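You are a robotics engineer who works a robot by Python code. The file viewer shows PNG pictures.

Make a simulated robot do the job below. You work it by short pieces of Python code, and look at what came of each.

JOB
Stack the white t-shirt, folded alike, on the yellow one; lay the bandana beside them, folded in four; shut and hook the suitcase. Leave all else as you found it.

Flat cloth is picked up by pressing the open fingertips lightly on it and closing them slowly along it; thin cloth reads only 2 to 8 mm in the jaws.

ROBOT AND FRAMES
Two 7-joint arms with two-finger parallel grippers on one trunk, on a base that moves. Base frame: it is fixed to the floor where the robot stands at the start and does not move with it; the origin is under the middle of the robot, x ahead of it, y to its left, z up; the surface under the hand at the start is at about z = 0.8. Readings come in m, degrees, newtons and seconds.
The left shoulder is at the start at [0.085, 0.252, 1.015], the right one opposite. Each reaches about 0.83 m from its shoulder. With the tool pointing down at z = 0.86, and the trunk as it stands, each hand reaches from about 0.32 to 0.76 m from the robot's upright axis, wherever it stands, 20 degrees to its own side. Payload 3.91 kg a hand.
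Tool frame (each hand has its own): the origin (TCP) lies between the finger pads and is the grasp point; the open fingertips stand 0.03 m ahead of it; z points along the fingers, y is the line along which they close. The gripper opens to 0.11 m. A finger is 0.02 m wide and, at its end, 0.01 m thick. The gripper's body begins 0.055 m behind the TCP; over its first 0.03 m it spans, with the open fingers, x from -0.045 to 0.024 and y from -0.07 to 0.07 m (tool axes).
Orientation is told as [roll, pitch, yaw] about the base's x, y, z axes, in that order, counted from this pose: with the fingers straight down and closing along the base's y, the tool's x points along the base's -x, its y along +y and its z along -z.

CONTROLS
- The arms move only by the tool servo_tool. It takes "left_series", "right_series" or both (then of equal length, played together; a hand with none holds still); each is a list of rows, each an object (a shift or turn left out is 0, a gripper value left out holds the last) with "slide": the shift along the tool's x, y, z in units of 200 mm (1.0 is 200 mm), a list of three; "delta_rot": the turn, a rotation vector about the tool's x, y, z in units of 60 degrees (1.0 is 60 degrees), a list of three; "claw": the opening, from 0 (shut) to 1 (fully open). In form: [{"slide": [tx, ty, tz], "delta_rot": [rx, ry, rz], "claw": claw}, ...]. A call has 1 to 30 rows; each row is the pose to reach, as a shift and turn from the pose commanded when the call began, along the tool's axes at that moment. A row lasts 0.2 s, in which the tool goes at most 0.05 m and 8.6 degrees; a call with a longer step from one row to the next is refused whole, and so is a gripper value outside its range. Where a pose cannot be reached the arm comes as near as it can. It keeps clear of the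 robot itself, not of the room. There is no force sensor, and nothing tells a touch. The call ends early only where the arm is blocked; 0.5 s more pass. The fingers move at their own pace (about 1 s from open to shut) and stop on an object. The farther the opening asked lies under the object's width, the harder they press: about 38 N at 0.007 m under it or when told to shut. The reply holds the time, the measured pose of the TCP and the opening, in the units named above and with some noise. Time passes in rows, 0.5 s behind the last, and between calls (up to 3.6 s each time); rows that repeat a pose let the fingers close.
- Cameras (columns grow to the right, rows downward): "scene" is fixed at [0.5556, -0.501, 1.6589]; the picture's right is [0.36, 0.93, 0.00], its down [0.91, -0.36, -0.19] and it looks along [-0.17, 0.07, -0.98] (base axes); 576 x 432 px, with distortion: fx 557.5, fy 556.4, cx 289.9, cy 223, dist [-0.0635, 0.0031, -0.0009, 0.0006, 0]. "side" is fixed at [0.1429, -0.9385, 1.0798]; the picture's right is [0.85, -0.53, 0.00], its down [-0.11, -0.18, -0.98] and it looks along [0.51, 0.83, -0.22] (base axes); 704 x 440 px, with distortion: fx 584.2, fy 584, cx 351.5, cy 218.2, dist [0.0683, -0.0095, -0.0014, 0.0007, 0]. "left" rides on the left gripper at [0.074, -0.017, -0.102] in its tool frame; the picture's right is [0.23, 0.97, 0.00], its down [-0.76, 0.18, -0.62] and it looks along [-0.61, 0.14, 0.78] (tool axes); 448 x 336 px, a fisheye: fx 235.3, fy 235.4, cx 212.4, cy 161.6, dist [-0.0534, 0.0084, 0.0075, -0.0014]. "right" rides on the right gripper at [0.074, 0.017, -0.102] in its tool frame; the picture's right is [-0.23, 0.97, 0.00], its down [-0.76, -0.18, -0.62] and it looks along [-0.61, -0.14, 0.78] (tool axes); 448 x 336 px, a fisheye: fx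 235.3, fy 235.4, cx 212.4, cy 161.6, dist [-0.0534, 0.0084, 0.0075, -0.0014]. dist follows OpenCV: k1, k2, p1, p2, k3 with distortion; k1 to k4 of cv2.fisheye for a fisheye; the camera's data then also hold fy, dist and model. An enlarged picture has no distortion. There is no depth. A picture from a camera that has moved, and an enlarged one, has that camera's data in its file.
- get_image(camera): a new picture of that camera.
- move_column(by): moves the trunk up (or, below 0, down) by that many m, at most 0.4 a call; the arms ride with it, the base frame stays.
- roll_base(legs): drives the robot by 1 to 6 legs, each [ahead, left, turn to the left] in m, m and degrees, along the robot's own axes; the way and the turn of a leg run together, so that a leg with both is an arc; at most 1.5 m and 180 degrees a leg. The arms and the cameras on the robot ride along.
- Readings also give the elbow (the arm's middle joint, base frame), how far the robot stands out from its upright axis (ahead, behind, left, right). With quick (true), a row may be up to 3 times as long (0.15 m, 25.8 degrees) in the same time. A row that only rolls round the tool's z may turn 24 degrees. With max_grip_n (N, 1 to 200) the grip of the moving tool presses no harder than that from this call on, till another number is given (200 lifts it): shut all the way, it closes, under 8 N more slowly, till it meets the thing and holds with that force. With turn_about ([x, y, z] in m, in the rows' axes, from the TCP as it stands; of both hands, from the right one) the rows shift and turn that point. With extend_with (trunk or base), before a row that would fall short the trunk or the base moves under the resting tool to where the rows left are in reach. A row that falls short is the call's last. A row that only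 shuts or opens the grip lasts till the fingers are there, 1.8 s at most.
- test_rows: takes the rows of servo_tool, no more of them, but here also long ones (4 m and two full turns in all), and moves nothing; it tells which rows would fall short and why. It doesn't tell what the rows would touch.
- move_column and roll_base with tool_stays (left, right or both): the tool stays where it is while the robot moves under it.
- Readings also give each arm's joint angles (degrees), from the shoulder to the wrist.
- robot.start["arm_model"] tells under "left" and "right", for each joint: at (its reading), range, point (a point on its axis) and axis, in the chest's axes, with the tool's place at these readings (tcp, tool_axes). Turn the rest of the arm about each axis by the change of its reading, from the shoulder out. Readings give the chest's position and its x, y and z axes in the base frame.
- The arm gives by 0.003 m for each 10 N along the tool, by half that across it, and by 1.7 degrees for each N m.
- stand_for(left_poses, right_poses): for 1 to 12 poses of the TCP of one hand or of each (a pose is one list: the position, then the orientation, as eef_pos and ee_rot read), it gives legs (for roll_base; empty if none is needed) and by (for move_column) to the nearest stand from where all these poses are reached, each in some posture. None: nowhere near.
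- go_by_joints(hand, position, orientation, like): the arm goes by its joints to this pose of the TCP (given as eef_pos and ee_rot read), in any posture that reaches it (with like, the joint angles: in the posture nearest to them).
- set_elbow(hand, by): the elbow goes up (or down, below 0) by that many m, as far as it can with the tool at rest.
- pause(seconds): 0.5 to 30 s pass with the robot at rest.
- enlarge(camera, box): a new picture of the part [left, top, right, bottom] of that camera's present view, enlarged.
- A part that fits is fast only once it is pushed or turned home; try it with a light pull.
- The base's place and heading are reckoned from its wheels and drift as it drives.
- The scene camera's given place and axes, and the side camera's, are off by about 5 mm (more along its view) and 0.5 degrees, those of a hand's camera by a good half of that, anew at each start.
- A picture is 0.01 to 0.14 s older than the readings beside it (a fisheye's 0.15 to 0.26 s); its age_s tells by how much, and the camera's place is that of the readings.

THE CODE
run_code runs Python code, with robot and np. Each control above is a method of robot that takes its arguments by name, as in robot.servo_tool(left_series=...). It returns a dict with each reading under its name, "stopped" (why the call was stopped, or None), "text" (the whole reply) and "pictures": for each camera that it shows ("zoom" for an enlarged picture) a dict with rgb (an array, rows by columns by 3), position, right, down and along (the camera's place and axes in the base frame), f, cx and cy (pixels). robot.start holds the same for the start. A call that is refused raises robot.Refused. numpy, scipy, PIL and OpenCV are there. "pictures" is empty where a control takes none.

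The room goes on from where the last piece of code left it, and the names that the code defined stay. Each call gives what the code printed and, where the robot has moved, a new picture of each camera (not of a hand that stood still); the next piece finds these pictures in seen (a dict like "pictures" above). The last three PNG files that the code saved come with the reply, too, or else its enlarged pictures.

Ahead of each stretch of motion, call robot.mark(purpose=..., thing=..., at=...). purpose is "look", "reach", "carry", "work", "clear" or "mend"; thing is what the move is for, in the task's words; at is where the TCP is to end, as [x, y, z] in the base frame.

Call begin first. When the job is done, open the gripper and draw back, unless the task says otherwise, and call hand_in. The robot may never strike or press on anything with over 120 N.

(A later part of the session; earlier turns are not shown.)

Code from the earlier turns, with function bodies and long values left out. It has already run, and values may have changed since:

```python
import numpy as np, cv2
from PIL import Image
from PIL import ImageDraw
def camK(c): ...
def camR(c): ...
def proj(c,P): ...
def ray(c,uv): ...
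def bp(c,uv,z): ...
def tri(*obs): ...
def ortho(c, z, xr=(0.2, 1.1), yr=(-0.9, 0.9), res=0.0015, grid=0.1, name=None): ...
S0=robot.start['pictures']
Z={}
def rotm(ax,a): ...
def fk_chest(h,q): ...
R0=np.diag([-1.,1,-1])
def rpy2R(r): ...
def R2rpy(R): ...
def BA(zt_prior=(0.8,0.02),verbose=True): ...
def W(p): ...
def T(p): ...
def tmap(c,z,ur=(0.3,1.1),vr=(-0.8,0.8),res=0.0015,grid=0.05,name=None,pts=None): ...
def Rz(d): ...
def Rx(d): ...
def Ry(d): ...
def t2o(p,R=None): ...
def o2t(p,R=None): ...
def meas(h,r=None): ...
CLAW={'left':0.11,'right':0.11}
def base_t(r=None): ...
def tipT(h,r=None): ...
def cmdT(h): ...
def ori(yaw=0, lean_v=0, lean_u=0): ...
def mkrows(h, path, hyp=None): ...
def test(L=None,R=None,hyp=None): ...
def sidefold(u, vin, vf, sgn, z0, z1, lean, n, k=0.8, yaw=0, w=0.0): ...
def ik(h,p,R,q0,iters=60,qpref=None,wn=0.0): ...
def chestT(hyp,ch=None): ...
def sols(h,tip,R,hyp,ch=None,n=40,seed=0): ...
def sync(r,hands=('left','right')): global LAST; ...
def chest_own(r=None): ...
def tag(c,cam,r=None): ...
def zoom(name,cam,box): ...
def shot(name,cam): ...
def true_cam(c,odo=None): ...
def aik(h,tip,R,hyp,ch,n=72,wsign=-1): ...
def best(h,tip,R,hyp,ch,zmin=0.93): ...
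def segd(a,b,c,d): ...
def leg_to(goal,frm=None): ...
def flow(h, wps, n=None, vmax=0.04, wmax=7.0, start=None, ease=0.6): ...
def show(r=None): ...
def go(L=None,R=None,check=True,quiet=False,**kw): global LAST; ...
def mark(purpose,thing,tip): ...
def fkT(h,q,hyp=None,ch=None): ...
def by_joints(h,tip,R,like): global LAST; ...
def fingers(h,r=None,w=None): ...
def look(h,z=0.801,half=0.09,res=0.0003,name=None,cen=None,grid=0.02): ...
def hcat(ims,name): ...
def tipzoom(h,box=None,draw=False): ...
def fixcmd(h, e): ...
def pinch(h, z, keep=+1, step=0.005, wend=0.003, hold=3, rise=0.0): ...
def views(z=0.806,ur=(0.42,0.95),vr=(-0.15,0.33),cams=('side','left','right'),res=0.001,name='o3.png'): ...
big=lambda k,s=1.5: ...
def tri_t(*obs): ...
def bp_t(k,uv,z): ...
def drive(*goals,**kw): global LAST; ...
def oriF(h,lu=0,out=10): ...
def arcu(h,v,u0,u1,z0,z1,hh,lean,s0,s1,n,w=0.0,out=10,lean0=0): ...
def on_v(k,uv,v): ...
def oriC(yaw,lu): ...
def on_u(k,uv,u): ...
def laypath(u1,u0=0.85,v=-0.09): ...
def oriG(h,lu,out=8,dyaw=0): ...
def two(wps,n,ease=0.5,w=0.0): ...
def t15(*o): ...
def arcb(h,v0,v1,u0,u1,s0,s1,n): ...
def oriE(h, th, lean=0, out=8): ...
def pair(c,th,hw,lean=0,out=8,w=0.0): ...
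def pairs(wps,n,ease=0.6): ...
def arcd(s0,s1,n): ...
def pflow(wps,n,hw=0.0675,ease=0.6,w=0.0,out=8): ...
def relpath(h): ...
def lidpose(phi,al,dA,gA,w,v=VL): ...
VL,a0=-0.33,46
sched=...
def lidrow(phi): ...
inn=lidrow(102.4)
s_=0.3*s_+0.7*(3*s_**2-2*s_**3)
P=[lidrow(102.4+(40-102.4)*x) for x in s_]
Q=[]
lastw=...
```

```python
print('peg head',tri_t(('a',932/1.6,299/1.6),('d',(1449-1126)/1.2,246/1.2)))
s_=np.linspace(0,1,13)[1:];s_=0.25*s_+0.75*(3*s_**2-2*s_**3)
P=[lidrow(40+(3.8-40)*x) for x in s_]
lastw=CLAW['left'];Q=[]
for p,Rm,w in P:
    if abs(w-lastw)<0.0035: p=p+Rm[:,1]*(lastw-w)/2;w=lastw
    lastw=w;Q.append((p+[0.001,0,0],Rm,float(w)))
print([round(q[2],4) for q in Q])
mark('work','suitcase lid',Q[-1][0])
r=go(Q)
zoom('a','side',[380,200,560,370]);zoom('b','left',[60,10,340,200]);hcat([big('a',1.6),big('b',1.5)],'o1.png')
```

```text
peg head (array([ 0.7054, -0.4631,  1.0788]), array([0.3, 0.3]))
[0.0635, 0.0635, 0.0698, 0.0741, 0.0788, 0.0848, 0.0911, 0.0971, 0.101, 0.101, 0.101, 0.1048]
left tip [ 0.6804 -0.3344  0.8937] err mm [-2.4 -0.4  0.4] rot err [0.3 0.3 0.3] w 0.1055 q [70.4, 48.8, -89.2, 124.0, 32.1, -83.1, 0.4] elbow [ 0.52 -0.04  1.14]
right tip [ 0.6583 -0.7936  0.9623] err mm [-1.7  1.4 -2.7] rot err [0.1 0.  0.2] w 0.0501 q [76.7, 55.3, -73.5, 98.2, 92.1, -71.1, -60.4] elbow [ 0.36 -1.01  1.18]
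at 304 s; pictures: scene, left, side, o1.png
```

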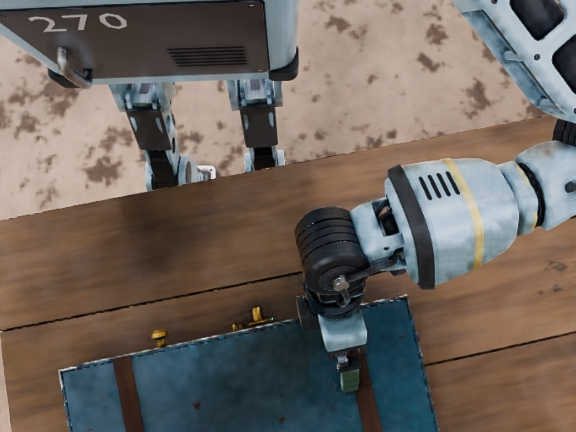

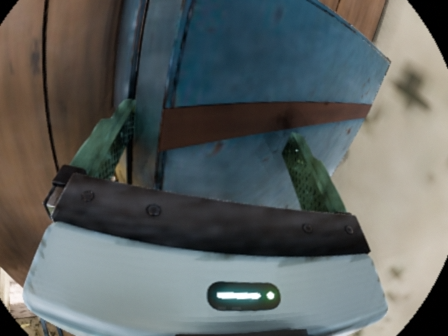

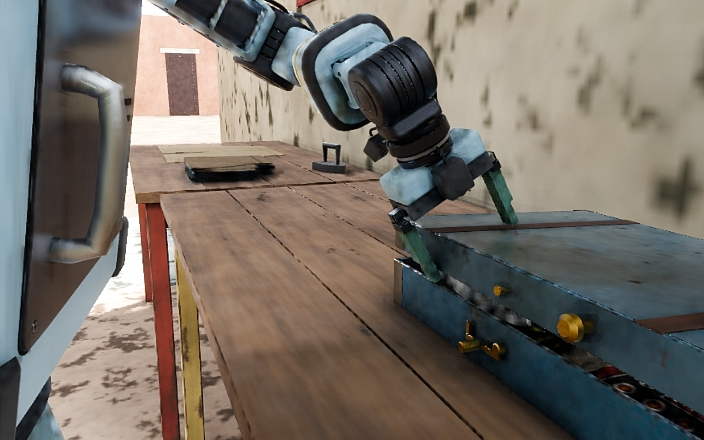

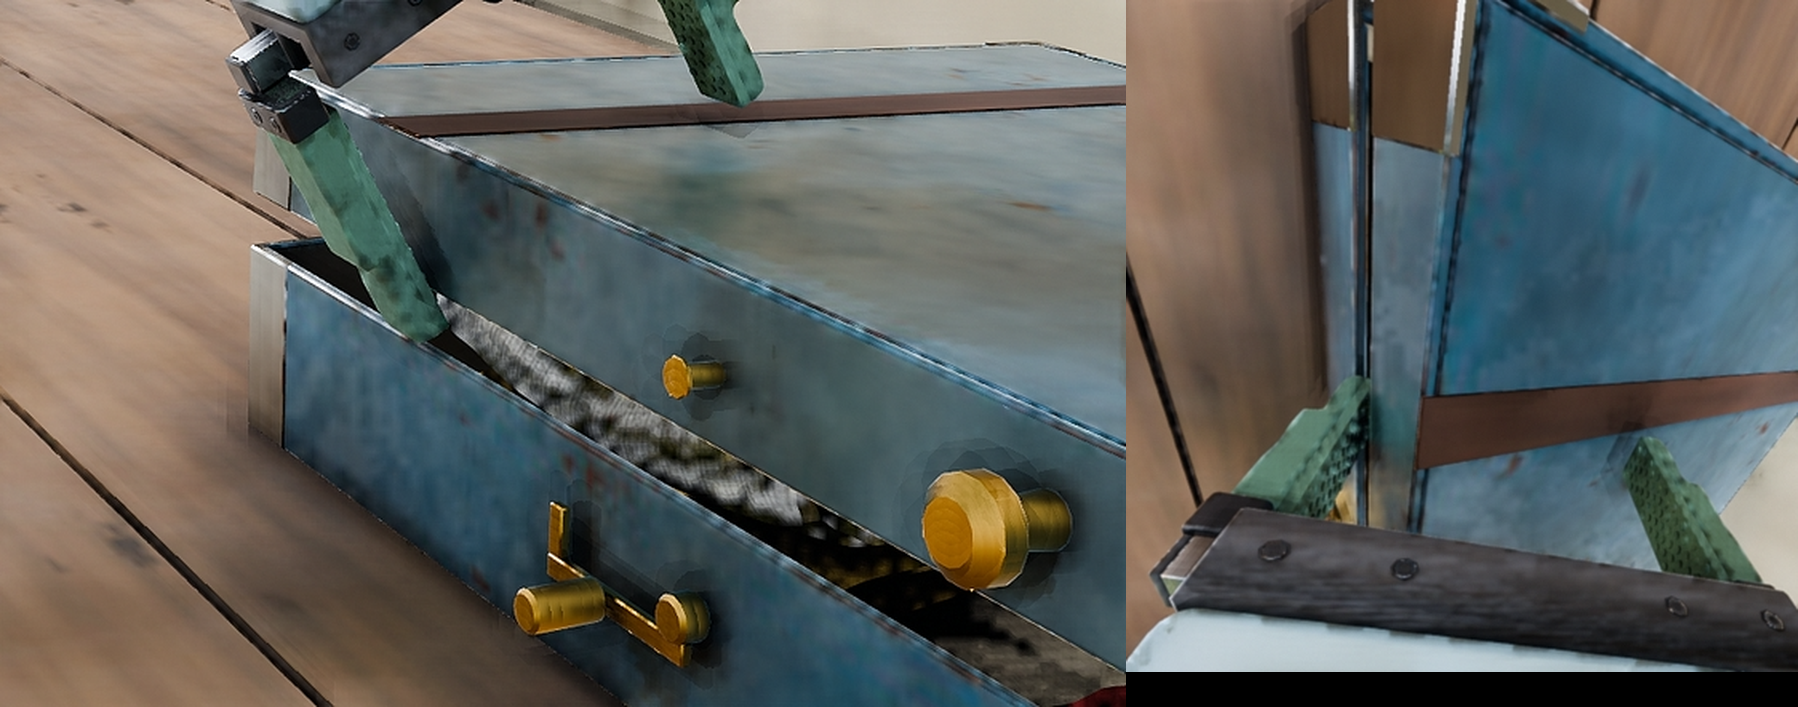

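```python
PV=np.array([-0.4653,0.8362]);RK=0.0306;PS0=-14.2
def hookpose(theta,lv,dep=0.012,w=0.013,off=np.zeros(3),push=0.0):
    ps=np.radians(PS0+theta);K=np.array([0.603,PV[0]+RK*np.cos(ps),PV[1]+RK*np.sin(ps)])
    Rm=Rz(0.9)@Rx(-lv)@Ry(-20)@R0
    return K+dep*Rm[:,2]-push*Rm[:,1]+off,Rm,w
g0=hookpose(0,42);preh=hookpose(0,42,dep=-0.022,w=0.026)
print(g0[0],g0[1],preh[0])
p0_,Rl,w0=cmdT('left')
A=[(p0_+np.array(d_),Rl,w0) for d_ in([-0.001,0,-0.002],[-0.002,0,-0.003],[-0.0035,0,-0.0035],[-0.005,0,-0.0035],[-0.007,0,-0.003],[-0.011,0,-0.002])]
B=flow('left',[(p0_+[-0.04,0,0.025],Rl,0.09),([0.585,-0.365,0.91],Rz(0.9)@Rx(-15)@Ry(-25)@Rz(-50)@R0,0.04),([0.58,-0.40,0.87],Rz(0.9)@Rx(-35)@Ry(-21)@Rz(-12)@R0,0.026),preh],start=A[-1],n=19,ease=0.4)
arcH=[hookpose(t_,42-t_*0.27) for t_ in(0,30,60,90)]
print(test(A+B+arcH))
def corners(tip,Rm,w):
    pts=[]
    for x in(-0.01,0.01):
        for y in(-w/2-0.012,w/2+0.012,-w/2,w/2): pts.append(tip+Rm@np.array([x,y,0]))
    for x in(-0.045,0.024):
        for y in(-0.07,0.07): pts.append(tip+Rm@np.array([x,y,-0.085]))
    return np.array(pts)
for q in B+arcH:
    c_=corners(*q);dist=np.maximum(0.629-c_[:,0],c_[:,2]-0.899);print(round(dist[:8].min(),3),round(dist[8:].min(),3),round(c_[:,2].min(),3),end=' | ')
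```

```text
[ 0.6072 -0.4431  0.8203] [[-0.936  -0.0117  0.3519]
 [-0.2436  0.7431 -0.6233]
 [-0.2542 -0.6691 -0.6983]] [ 0.5953 -0.4219  0.8441]
every row is in reach
0.018 0.079 0.882 | 0.028 0.092 0.891 | 0.036 0.098 0.892 | 0.034 0.104 0.894 | 0.029 0.108 0.896 | 0.024 0.109 0.897 | 0.02 0.102 0.899 | 0.021 0.093 0.9 | 0.02 0.083 0.901 | 0.019 0.072 0.901 | 0.023 0.059 0.895 | 0.025 0.065 0.886 | 0.029 0.064 0.877 | 0.031 0.048 0.868 | 0.034 0.032 0.86 | 0.036 0.027 0.852 | 0.033 0.027 0.842 | 0.029 0.024 0.833 | 0.024 0.022 0.825 | 0.012 0.01 0.805 | 0.012 0.01 0.822 | 0.012 0.01 0.837 | 0.012 0.026 0.846 |
at 304 s; pictures: scene, side
```

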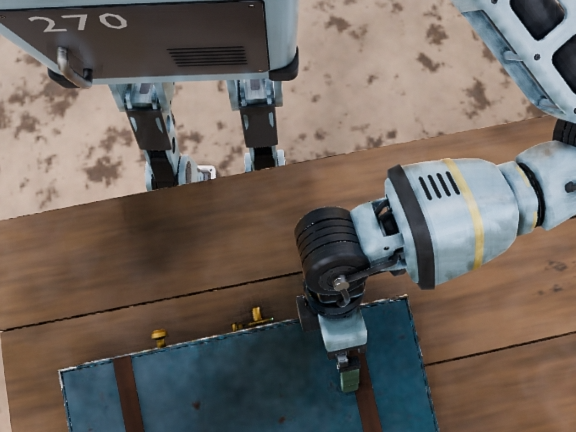

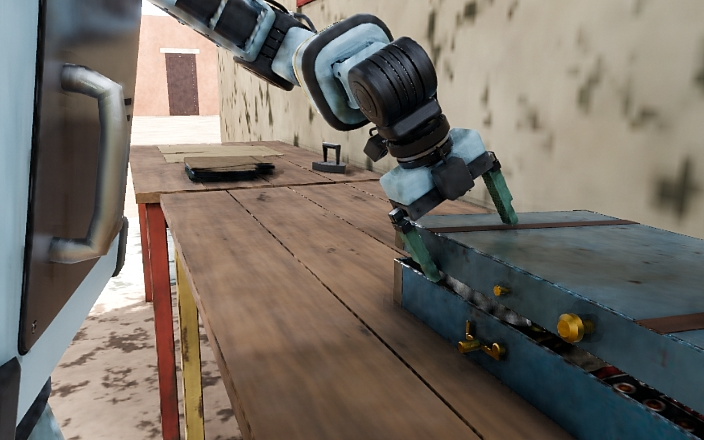

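```python
preh=hookpose(0,38,dep=-0.020,w=0.022)
B=flow('left',[(p0_+[-0.04,0,0.025],Rl,0.09),([0.585,-0.365,0.91],Rz(0.9)@Rx(-15)@Ry(-25)@Rz(-50)@R0,0.04),([0.58,-0.40,0.87],Rz(0.9)@Rx(-33)@Ry(-21)@Rz(-12)@R0,0.026),preh],start=A[-1],n=18,ease=0.4)
mark('clear','suitcase lid',B[2][0])
r=go(A+B[:3],quiet=True)
mark('reach','suitcase hook',hookpose(0,38)[0])
r=go(B[3:])
zoom('a','side',[420,280,540,380]);zoom('b','left',[130,20,310,190]);hcat([big('a',1.5),big('b',1.8)],'o1.png')
```

```text
left tip [ 0.5941 -0.4229  0.8463] err mm [-1.9  1.3  2.8] rot err [-0.   0.2 -0.1] w 0.022 q [34.5, 51.7, -65.6, 125.7, 27.0, -46.9, 90.2] elbow [ 0.42 -0.01  1.05]
right tip [ 0.6583 -0.7938  0.9621] err mm [-1.7  1.2 -2.9] rot err [0.1 0.1 0.3] w 0.0501 q [76.7, 55.3, -73.5, 98.2, 92.1, -71.1, -60.3] elbow [ 0.36 -1.01  1.18]
at 311 s; pictures: scene, left, side, o1.png
```

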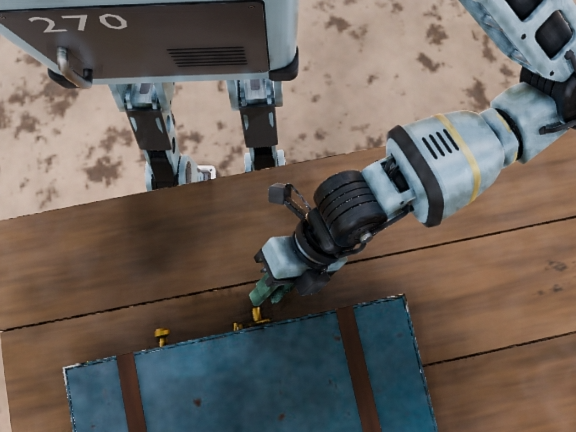

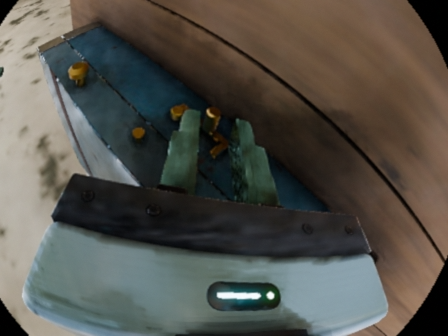

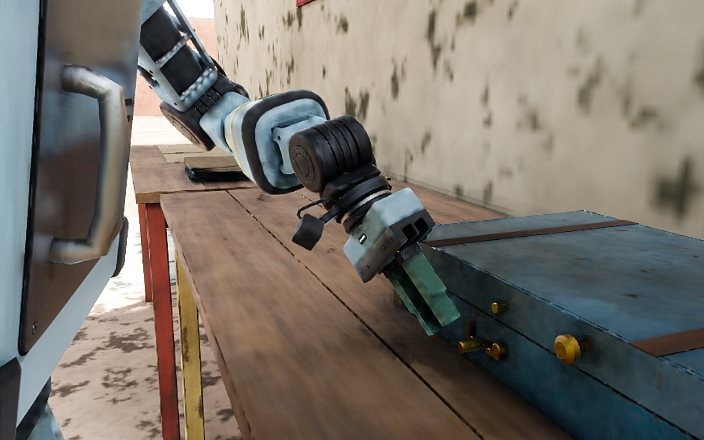

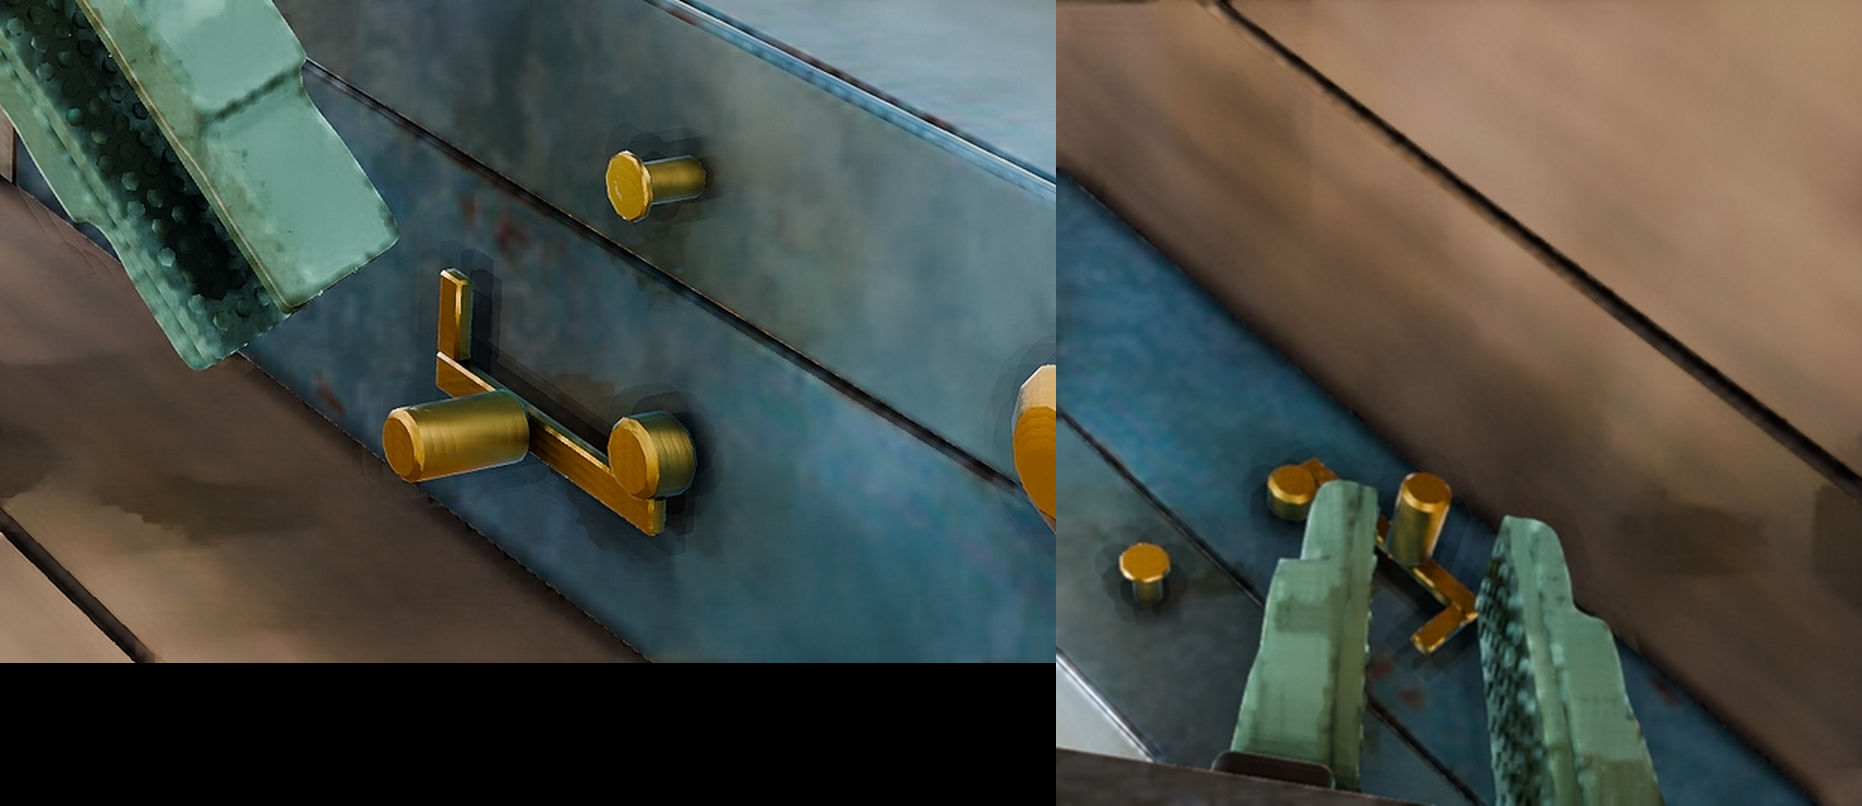

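```python
ox=1056
zoom('d','scene',[225,275,295,345])
for nme,a_,b_ in (('knob',(400,445),(1425,490)),('boss',(628,458),(1291,483)),('peg',(626,186),(1145,560))):
    print(nme,tri_t(('a',a_[0]/1.5,a_[1]/1.5),('b',(b_[0]-ox)/1.8,b_[1]/1.8)))
print('peg on u',on_u('a',(626/1.5,186/1.5),0.6205))
ims=[]
for k,s in(('a',1.5),('d',1.4)):
    im=big(k,s);D=ImageDraw.Draw(im)
    for x,y in proj(true_cam(Z[k]),W(fingers('left')))*s+(s-1)/2: D.ellipse([x-3,y-3,x+3,y+3],outline=(255,0,255))
    ims.append(im)
hcat(ims,'o1.png')
cam=true_cam(Z['b'])
print(proj(cam,W(np.array([[0.6028,-0.4358,0.8288],[0.6221,-0.4656,0.8365]])))*1.8+[ox,0])
print(fingers('left'))
```

```text
knob (array([ 0.6028, -0.4367,  0.8296]), array([0.8, 0.8]))
boss (array([ 0.6222, -0.4659,  0.8372]), array([0.9, 0.9]))
peg (array([ 0.619 , -0.4657,  0.8782]), array([0.2, 0.2]))
peg on u [[ 0.6205 -0.4635  0.8771]]
[[1433.7355  488.4466]
 [1297.4822  479.3829]]
[array([ 0.6036, -0.4293,  0.8558]), array([ 0.6038, -0.4372,  0.8619]), array([ 0.5849, -0.4338,  0.8505]), array([ 0.585 , -0.4417,  0.8566]), array([ 0.6033, -0.412 ,  0.8422]), array([ 0.6032, -0.4041,  0.8361]), array([ 0.5846, -0.4165,  0.8369]), array([ 0.5844, -0.4086,  0.8308])]
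at 311 s; pictures: o1.png
```

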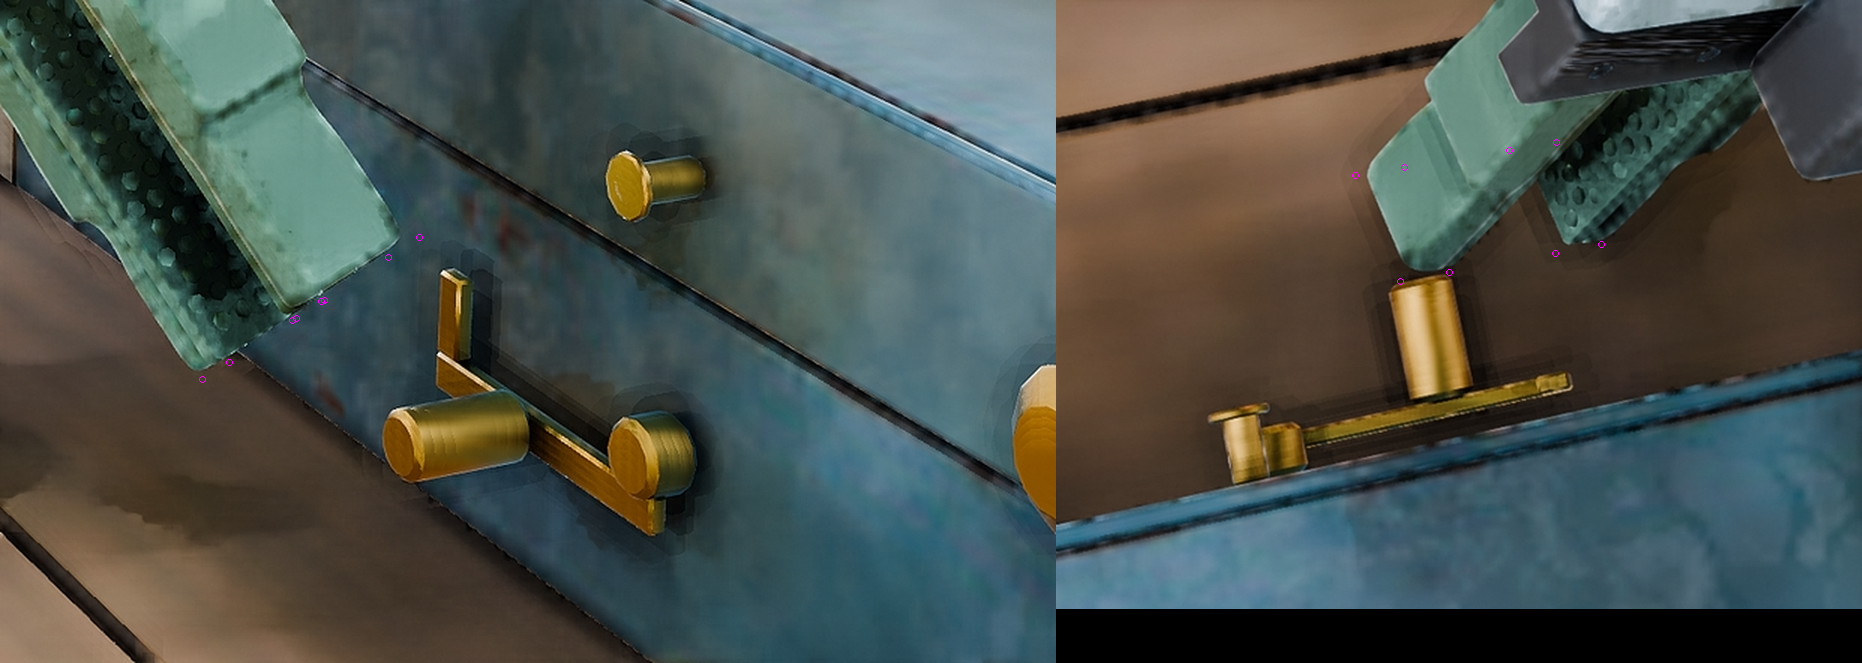

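```python
OFF=np.array([0.002,-0.002,-0.0025])
g0=hookpose(0,38,dep=0.010,w=0.014,off=OFF)
P=flow('left',[hookpose(0,38,dep=-0.004,w=0.022,off=OFF),hookpose(0,38,dep=0.008,w=0.018,off=OFF),g0],n=5)
r=go(P+[P[-1]])
zoom('a','side',[420,280,540,380]);zoom('b','left',[130,20,310,190]);zoom('d','scene',[225,275,295,345]);hcat([big('a',1.2),big('b',1.4)],'o1.png');big('d',1.2).save('o2.png')
```

```text
left tip [ 0.6093 -0.4422  0.8212] err mm [0.8 1.2 2.5] rot err [-0.   0.2 -0.1] w 0.0136 q [34.9, 46.5, -66.5, 118.9, 26.5, -45.4, 88.2] elbow [ 0.43 -0.03  1.03]
right tip [ 0.6584 -0.7937  0.9621] err mm [-1.6  1.3 -2.9] rot err [0.1 0.1 0.3] w 0.0501 q [76.7, 55.3, -73.5, 98.2, 92.1, -71.1, -60.3] elbow [ 0.36 -1.01  1.18]
at 312 s; pictures: scene, left, side, o1.png, o2.png
```

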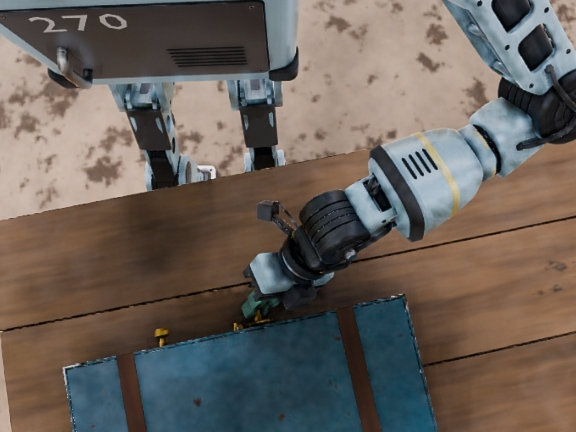

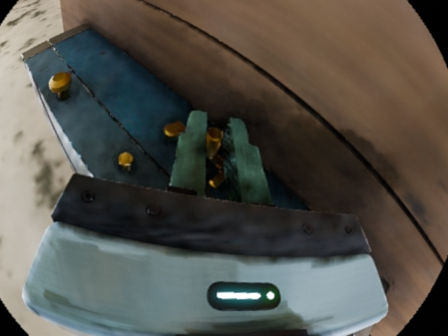

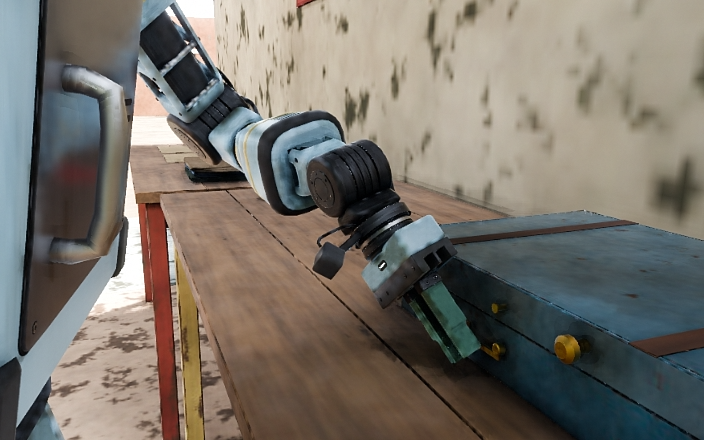

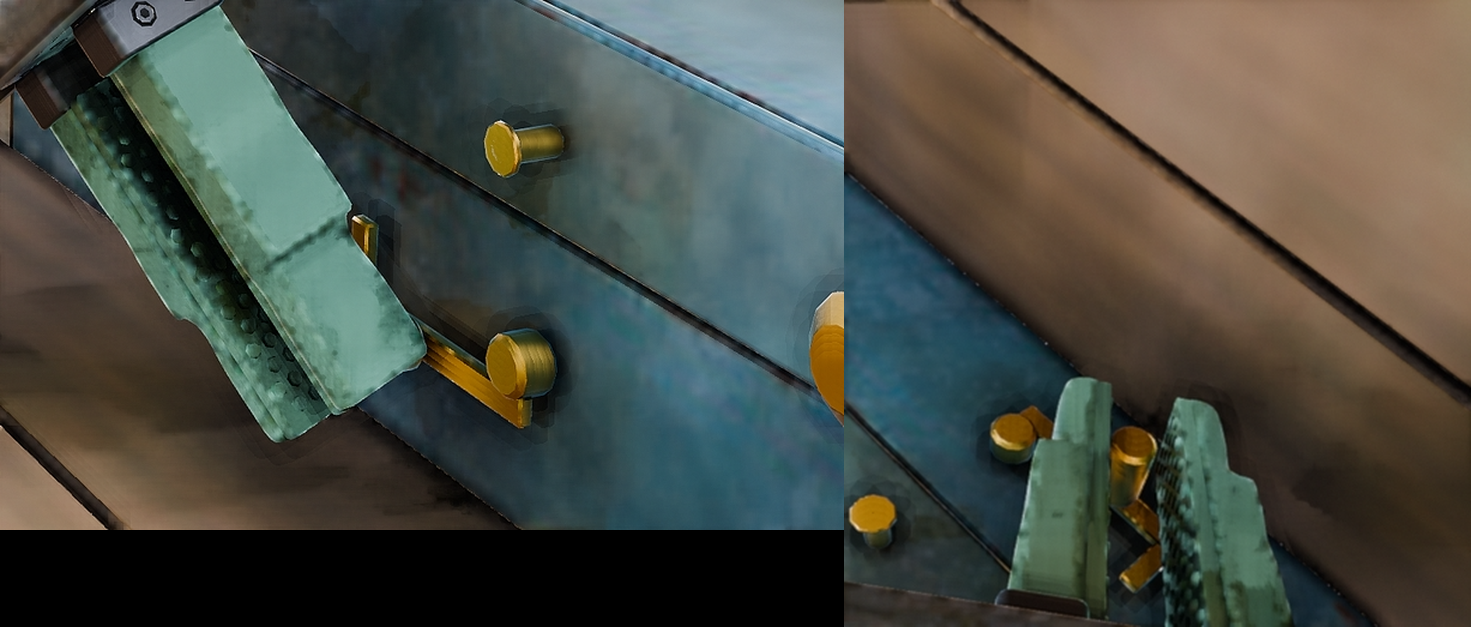

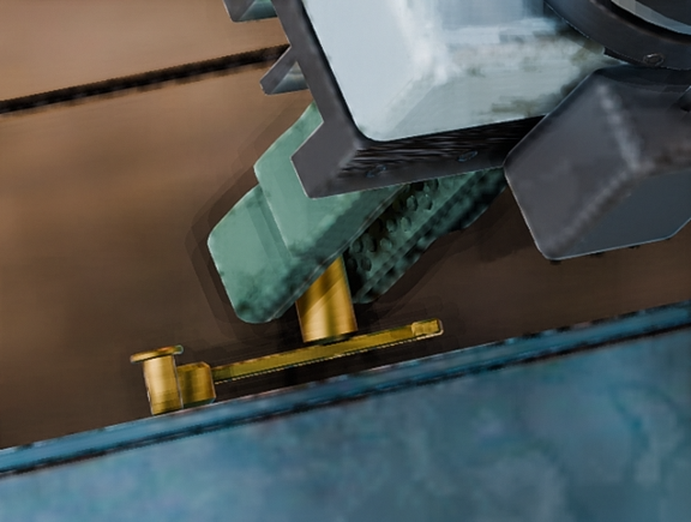

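```python
s_=np.linspace(0,1,12)[1:];s_=0.4*s_+0.6*(3*s_**2-2*s_**3)
def hk(t_): return hookpose(t_,38-t_*0.2,dep=0.010,w=0.014,off=OFF-[0.0015*min(1,t_/30),0,0],push=0.0017*min(1,t_/10))
P=[hk(85*x) for x in s_]
mark('work','suitcase hook',hk(90)[0])
r=go(P)
zoom('a','side',[430,270,550,370]);zoom('b','left',[130,20,310,190]);zoom('d','scene',[205,275,285,350]);hcat([big('a',1.2),big('b',1.6)],'o1.png');big('d',1.2).save('o2.png')
```

```text
left tip [ 0.6063 -0.4613  0.8561] err mm [-0.7  0.8  1.7] rot err [0.3 0.1 0.3] w 0.0136 q [44.6, 35.9, -68.9, 123.0, 27.1, -77.4, 89.4] elbow [ 0.48 -0.09  1.02]
right tip [ 0.6584 -0.7937  0.962 ] err mm [-1.6  1.3 -3. ] rot err [0.1 0.1 0.3] w 0.0501 q [76.7, 55.3, -73.5, 98.2, 92.1, -71.1, -60.3] elbow [ 0.36 -1.01  1.18]
at 315 s; pictures: scene, left, side, o1.png, o2.png
```

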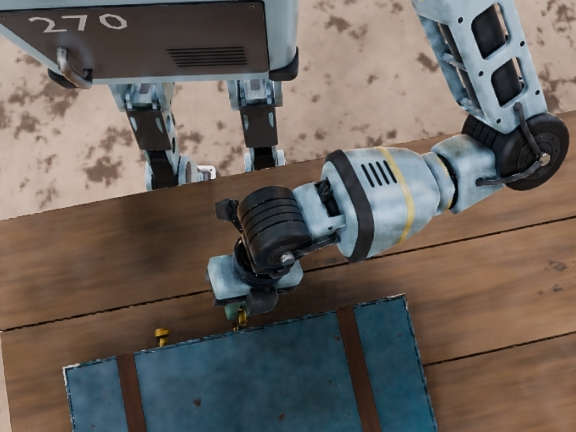

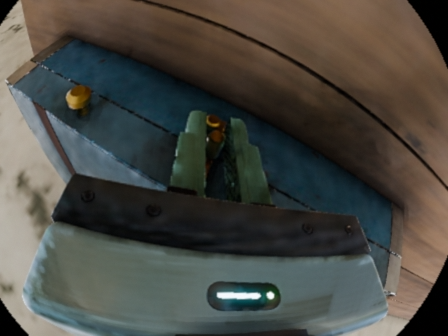

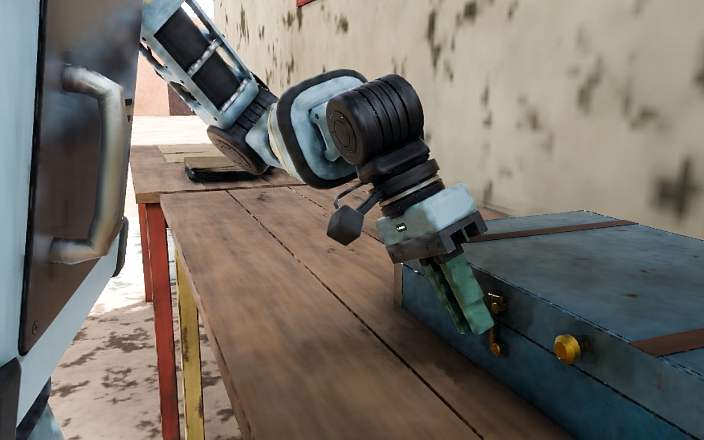

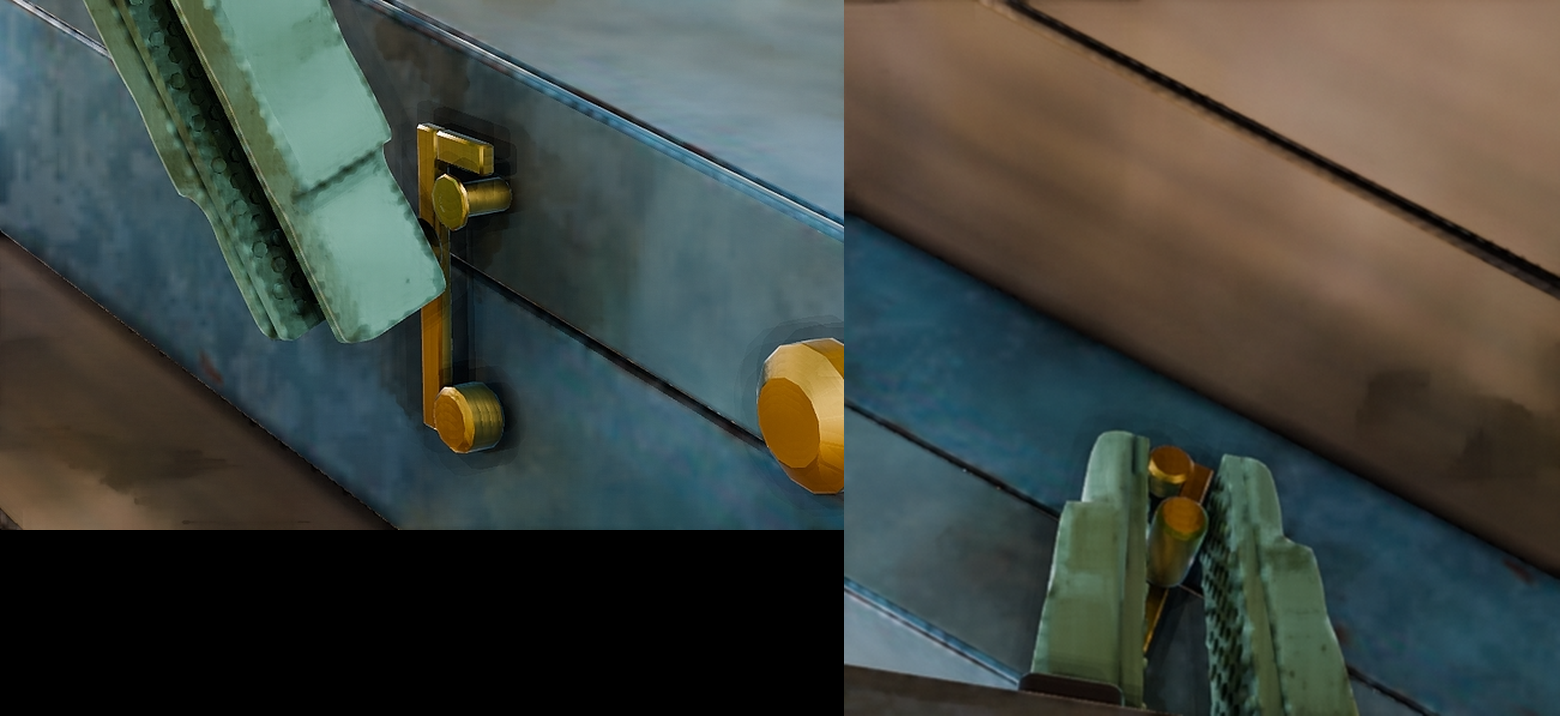

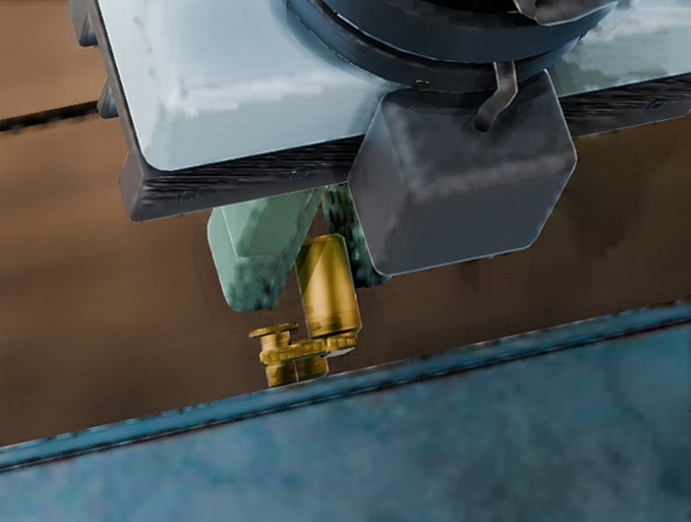

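```python
def hookangle(k,top,bot,s):
    a=on_u(k,(top[0]/s,top[1]/s),0.623)[0];b=on_u(k,(bot[0]/s,bot[1]/s),0.623)[0];print(a,b,np.degrees(np.arctan2(a[2]-b[2],a[1]-b[1])))
hookangle('a',(417,126),(423,424),1.2)
print('tip end',on_u('a',(481/1.2,170/1.2),0.623),'peg',on_u('a',(449/1.2,203/1.2),0.620))
```

```text
[ 0.623  -0.4494  0.8861] [ 0.623 -0.456  0.831] 83.1673618470517
tip end [[ 0.623  -0.469   0.8846]] peg [[ 0.62   -0.4645  0.8772]]
at 315 s; pictures: none, as the robot has not moved
```

```python
P=[hk(t_) for t_ in(88,91,93,94)]
r=go(P)
zoom('a','side',[430,270,550,370]);zoom('d','scene',[205,275,285,350]);hcat([big('a',1.2),big('d',1.2)],'o1.png')
```

```text
left tip [ 0.6057 -0.4641  0.858 ] err mm [-1.3  2.4  2.5] rot err [ 0.4 -0.3  0.2] w 0.0146 q [46.4, 34.5, -70.5, 122.5, 27.0, -79.9, 90.1] elbow [ 0.48 -0.1   1.02]
right tip [ 0.6585 -0.7934  0.9623] err mm [-1.5  1.6 -2.7] rot err [0.1 0.1 0.3] w 0.0501 q [76.7, 55.3, -73.5, 98.3, 92.1, -71.2, -60.3] elbow [ 0.36 -1.01  1.18]
at 316 s; pictures: scene, left, side, o1.png
```

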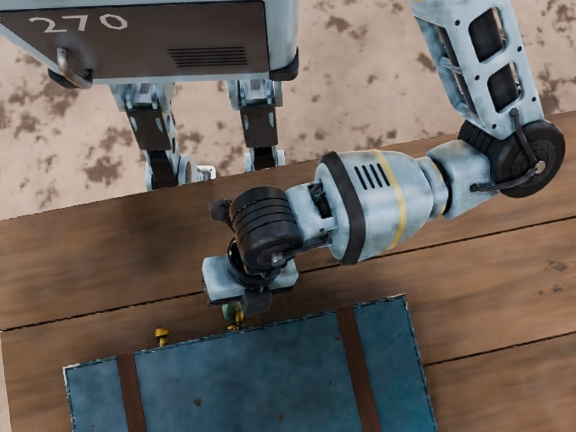

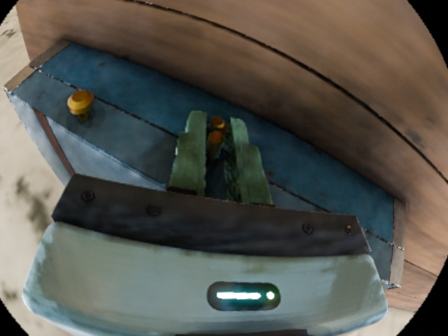

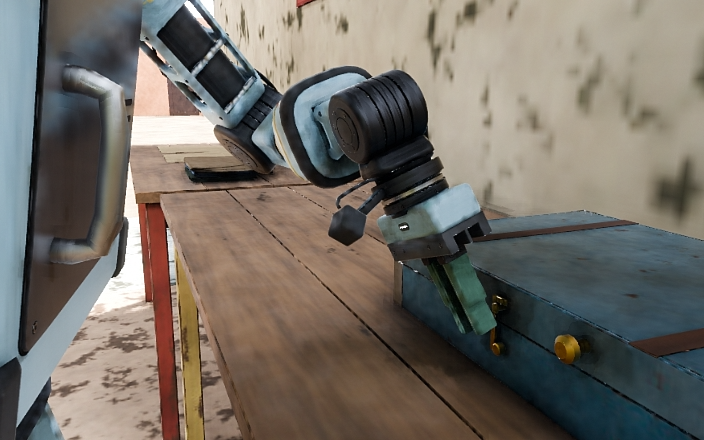

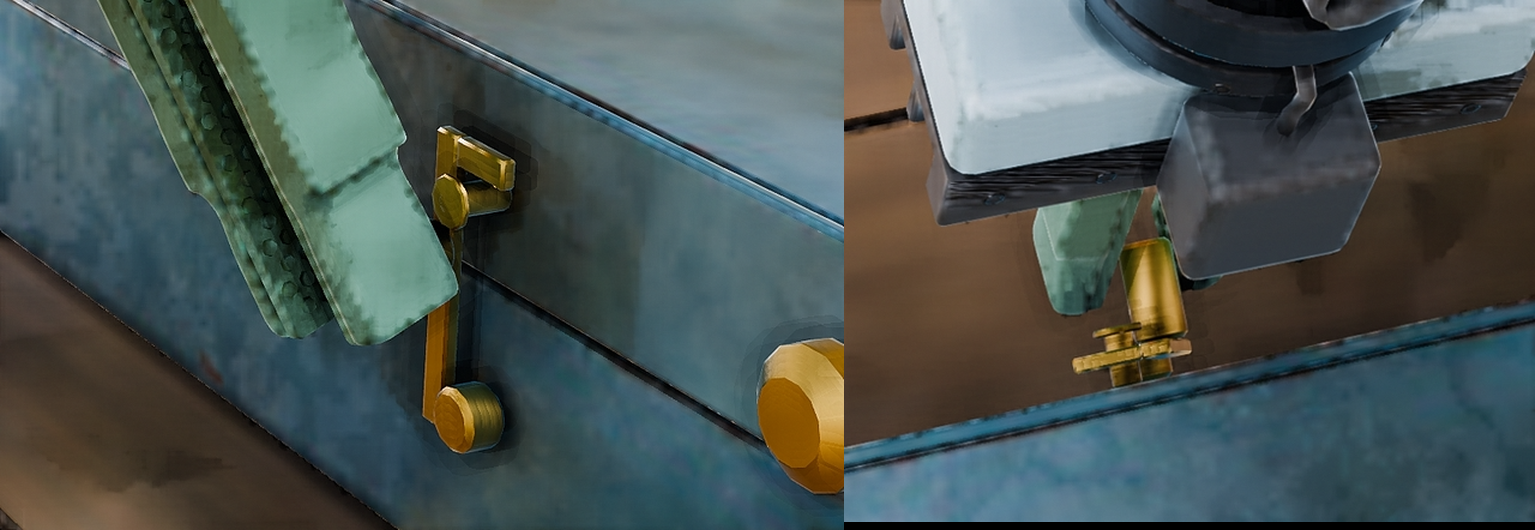

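```python
hookangle('a',(437,128),(423,415),1.2)
p0_,Rl,w0=cmdT('left')
A=[(p0_+0.001*Rl[:,1],Rl,0.021),(p0_+0.002*Rl[:,1],Rl,0.03)]
pe=np.array([0.545,-0.40,0.965])
B=flow('left',[(p0_-0.025*Rl[:,2]+[-0.008,0,0],Rl,0.036),(pe,Rz(0.9)@Rx(-10)@Ry(-8)@R0,0.07)],start=A[-1],n=8)
mark('clear','suitcase hook',pe)
r=go(A+B)
zoom('a','side',[430,270,550,370]);zoom('d','scene',[205,275,285,350]);hcat([big('a',1.2),big('d',1.2)],'o1.png')
```

```text
[ 0.623  -0.4555  0.8877] [ 0.623  -0.4559  0.8327] 89.61159514477112
left tip [ 0.5439 -0.3987  0.9674] err mm [-1.1  1.3  2.4] rot err [ 0.1 -0.1  0.2] w 0.0704 q [57.3, 40.3, -61.5, 140.1, 57.9, -103.1, 95.2] elbow [ 0.52 -0.07  1.08]
right tip [ 0.6585 -0.7938  0.9624] err mm [-1.5  1.2 -2.6] rot err [0.1 0.  0.2] w 0.0501 q [76.7, 55.4, -73.5, 98.3, 92.1, -71.2, -60.3] elbow [ 0.36 -1.01  1.18]
at 318 s; pictures: scene, left, side, o1.png
```

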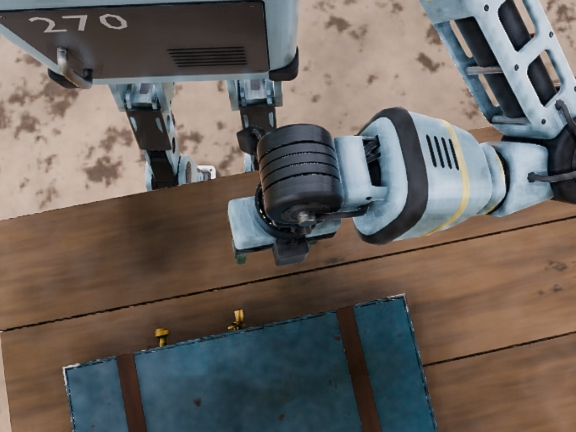

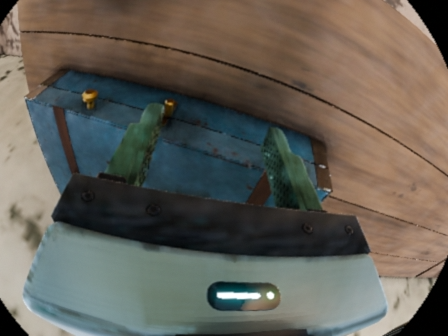

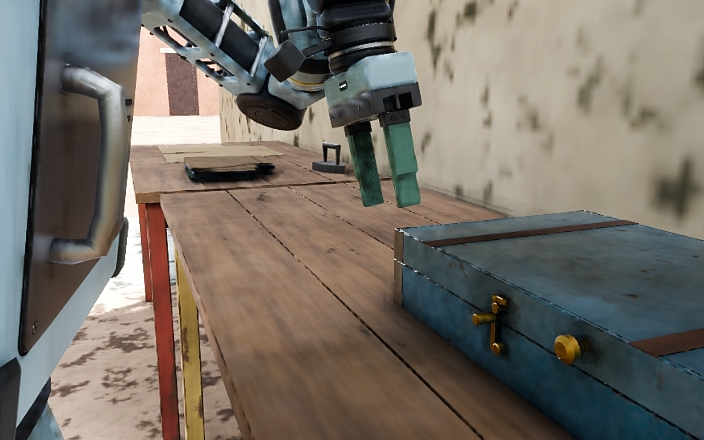

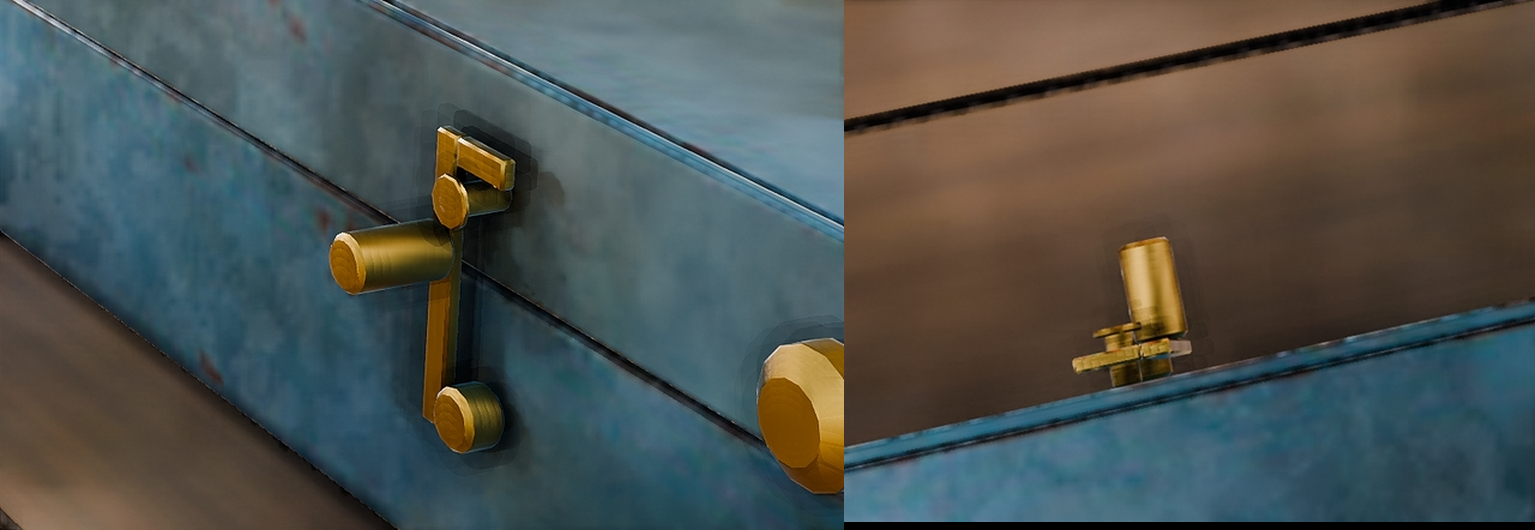

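```python
r=robot.pause(seconds=5)
zoom('a','side',[430,270,550,370]);zoom('c','right',[30,30,300,220]);hcat([big('a',1.2),big('c',1.7)],'o1.png')
zoom('b','left',[10,50,350,220]);hcat([big('b',1.8),Image.fromarray(S0['side']['rgb'])],'o2.png')
hcat([S0['scene']['rgb'],shot('s','scene')['rgb']],'o3.png')
```

```text
at 323 s; pictures: scene, side, o1.png, o2.png, o3.png
```

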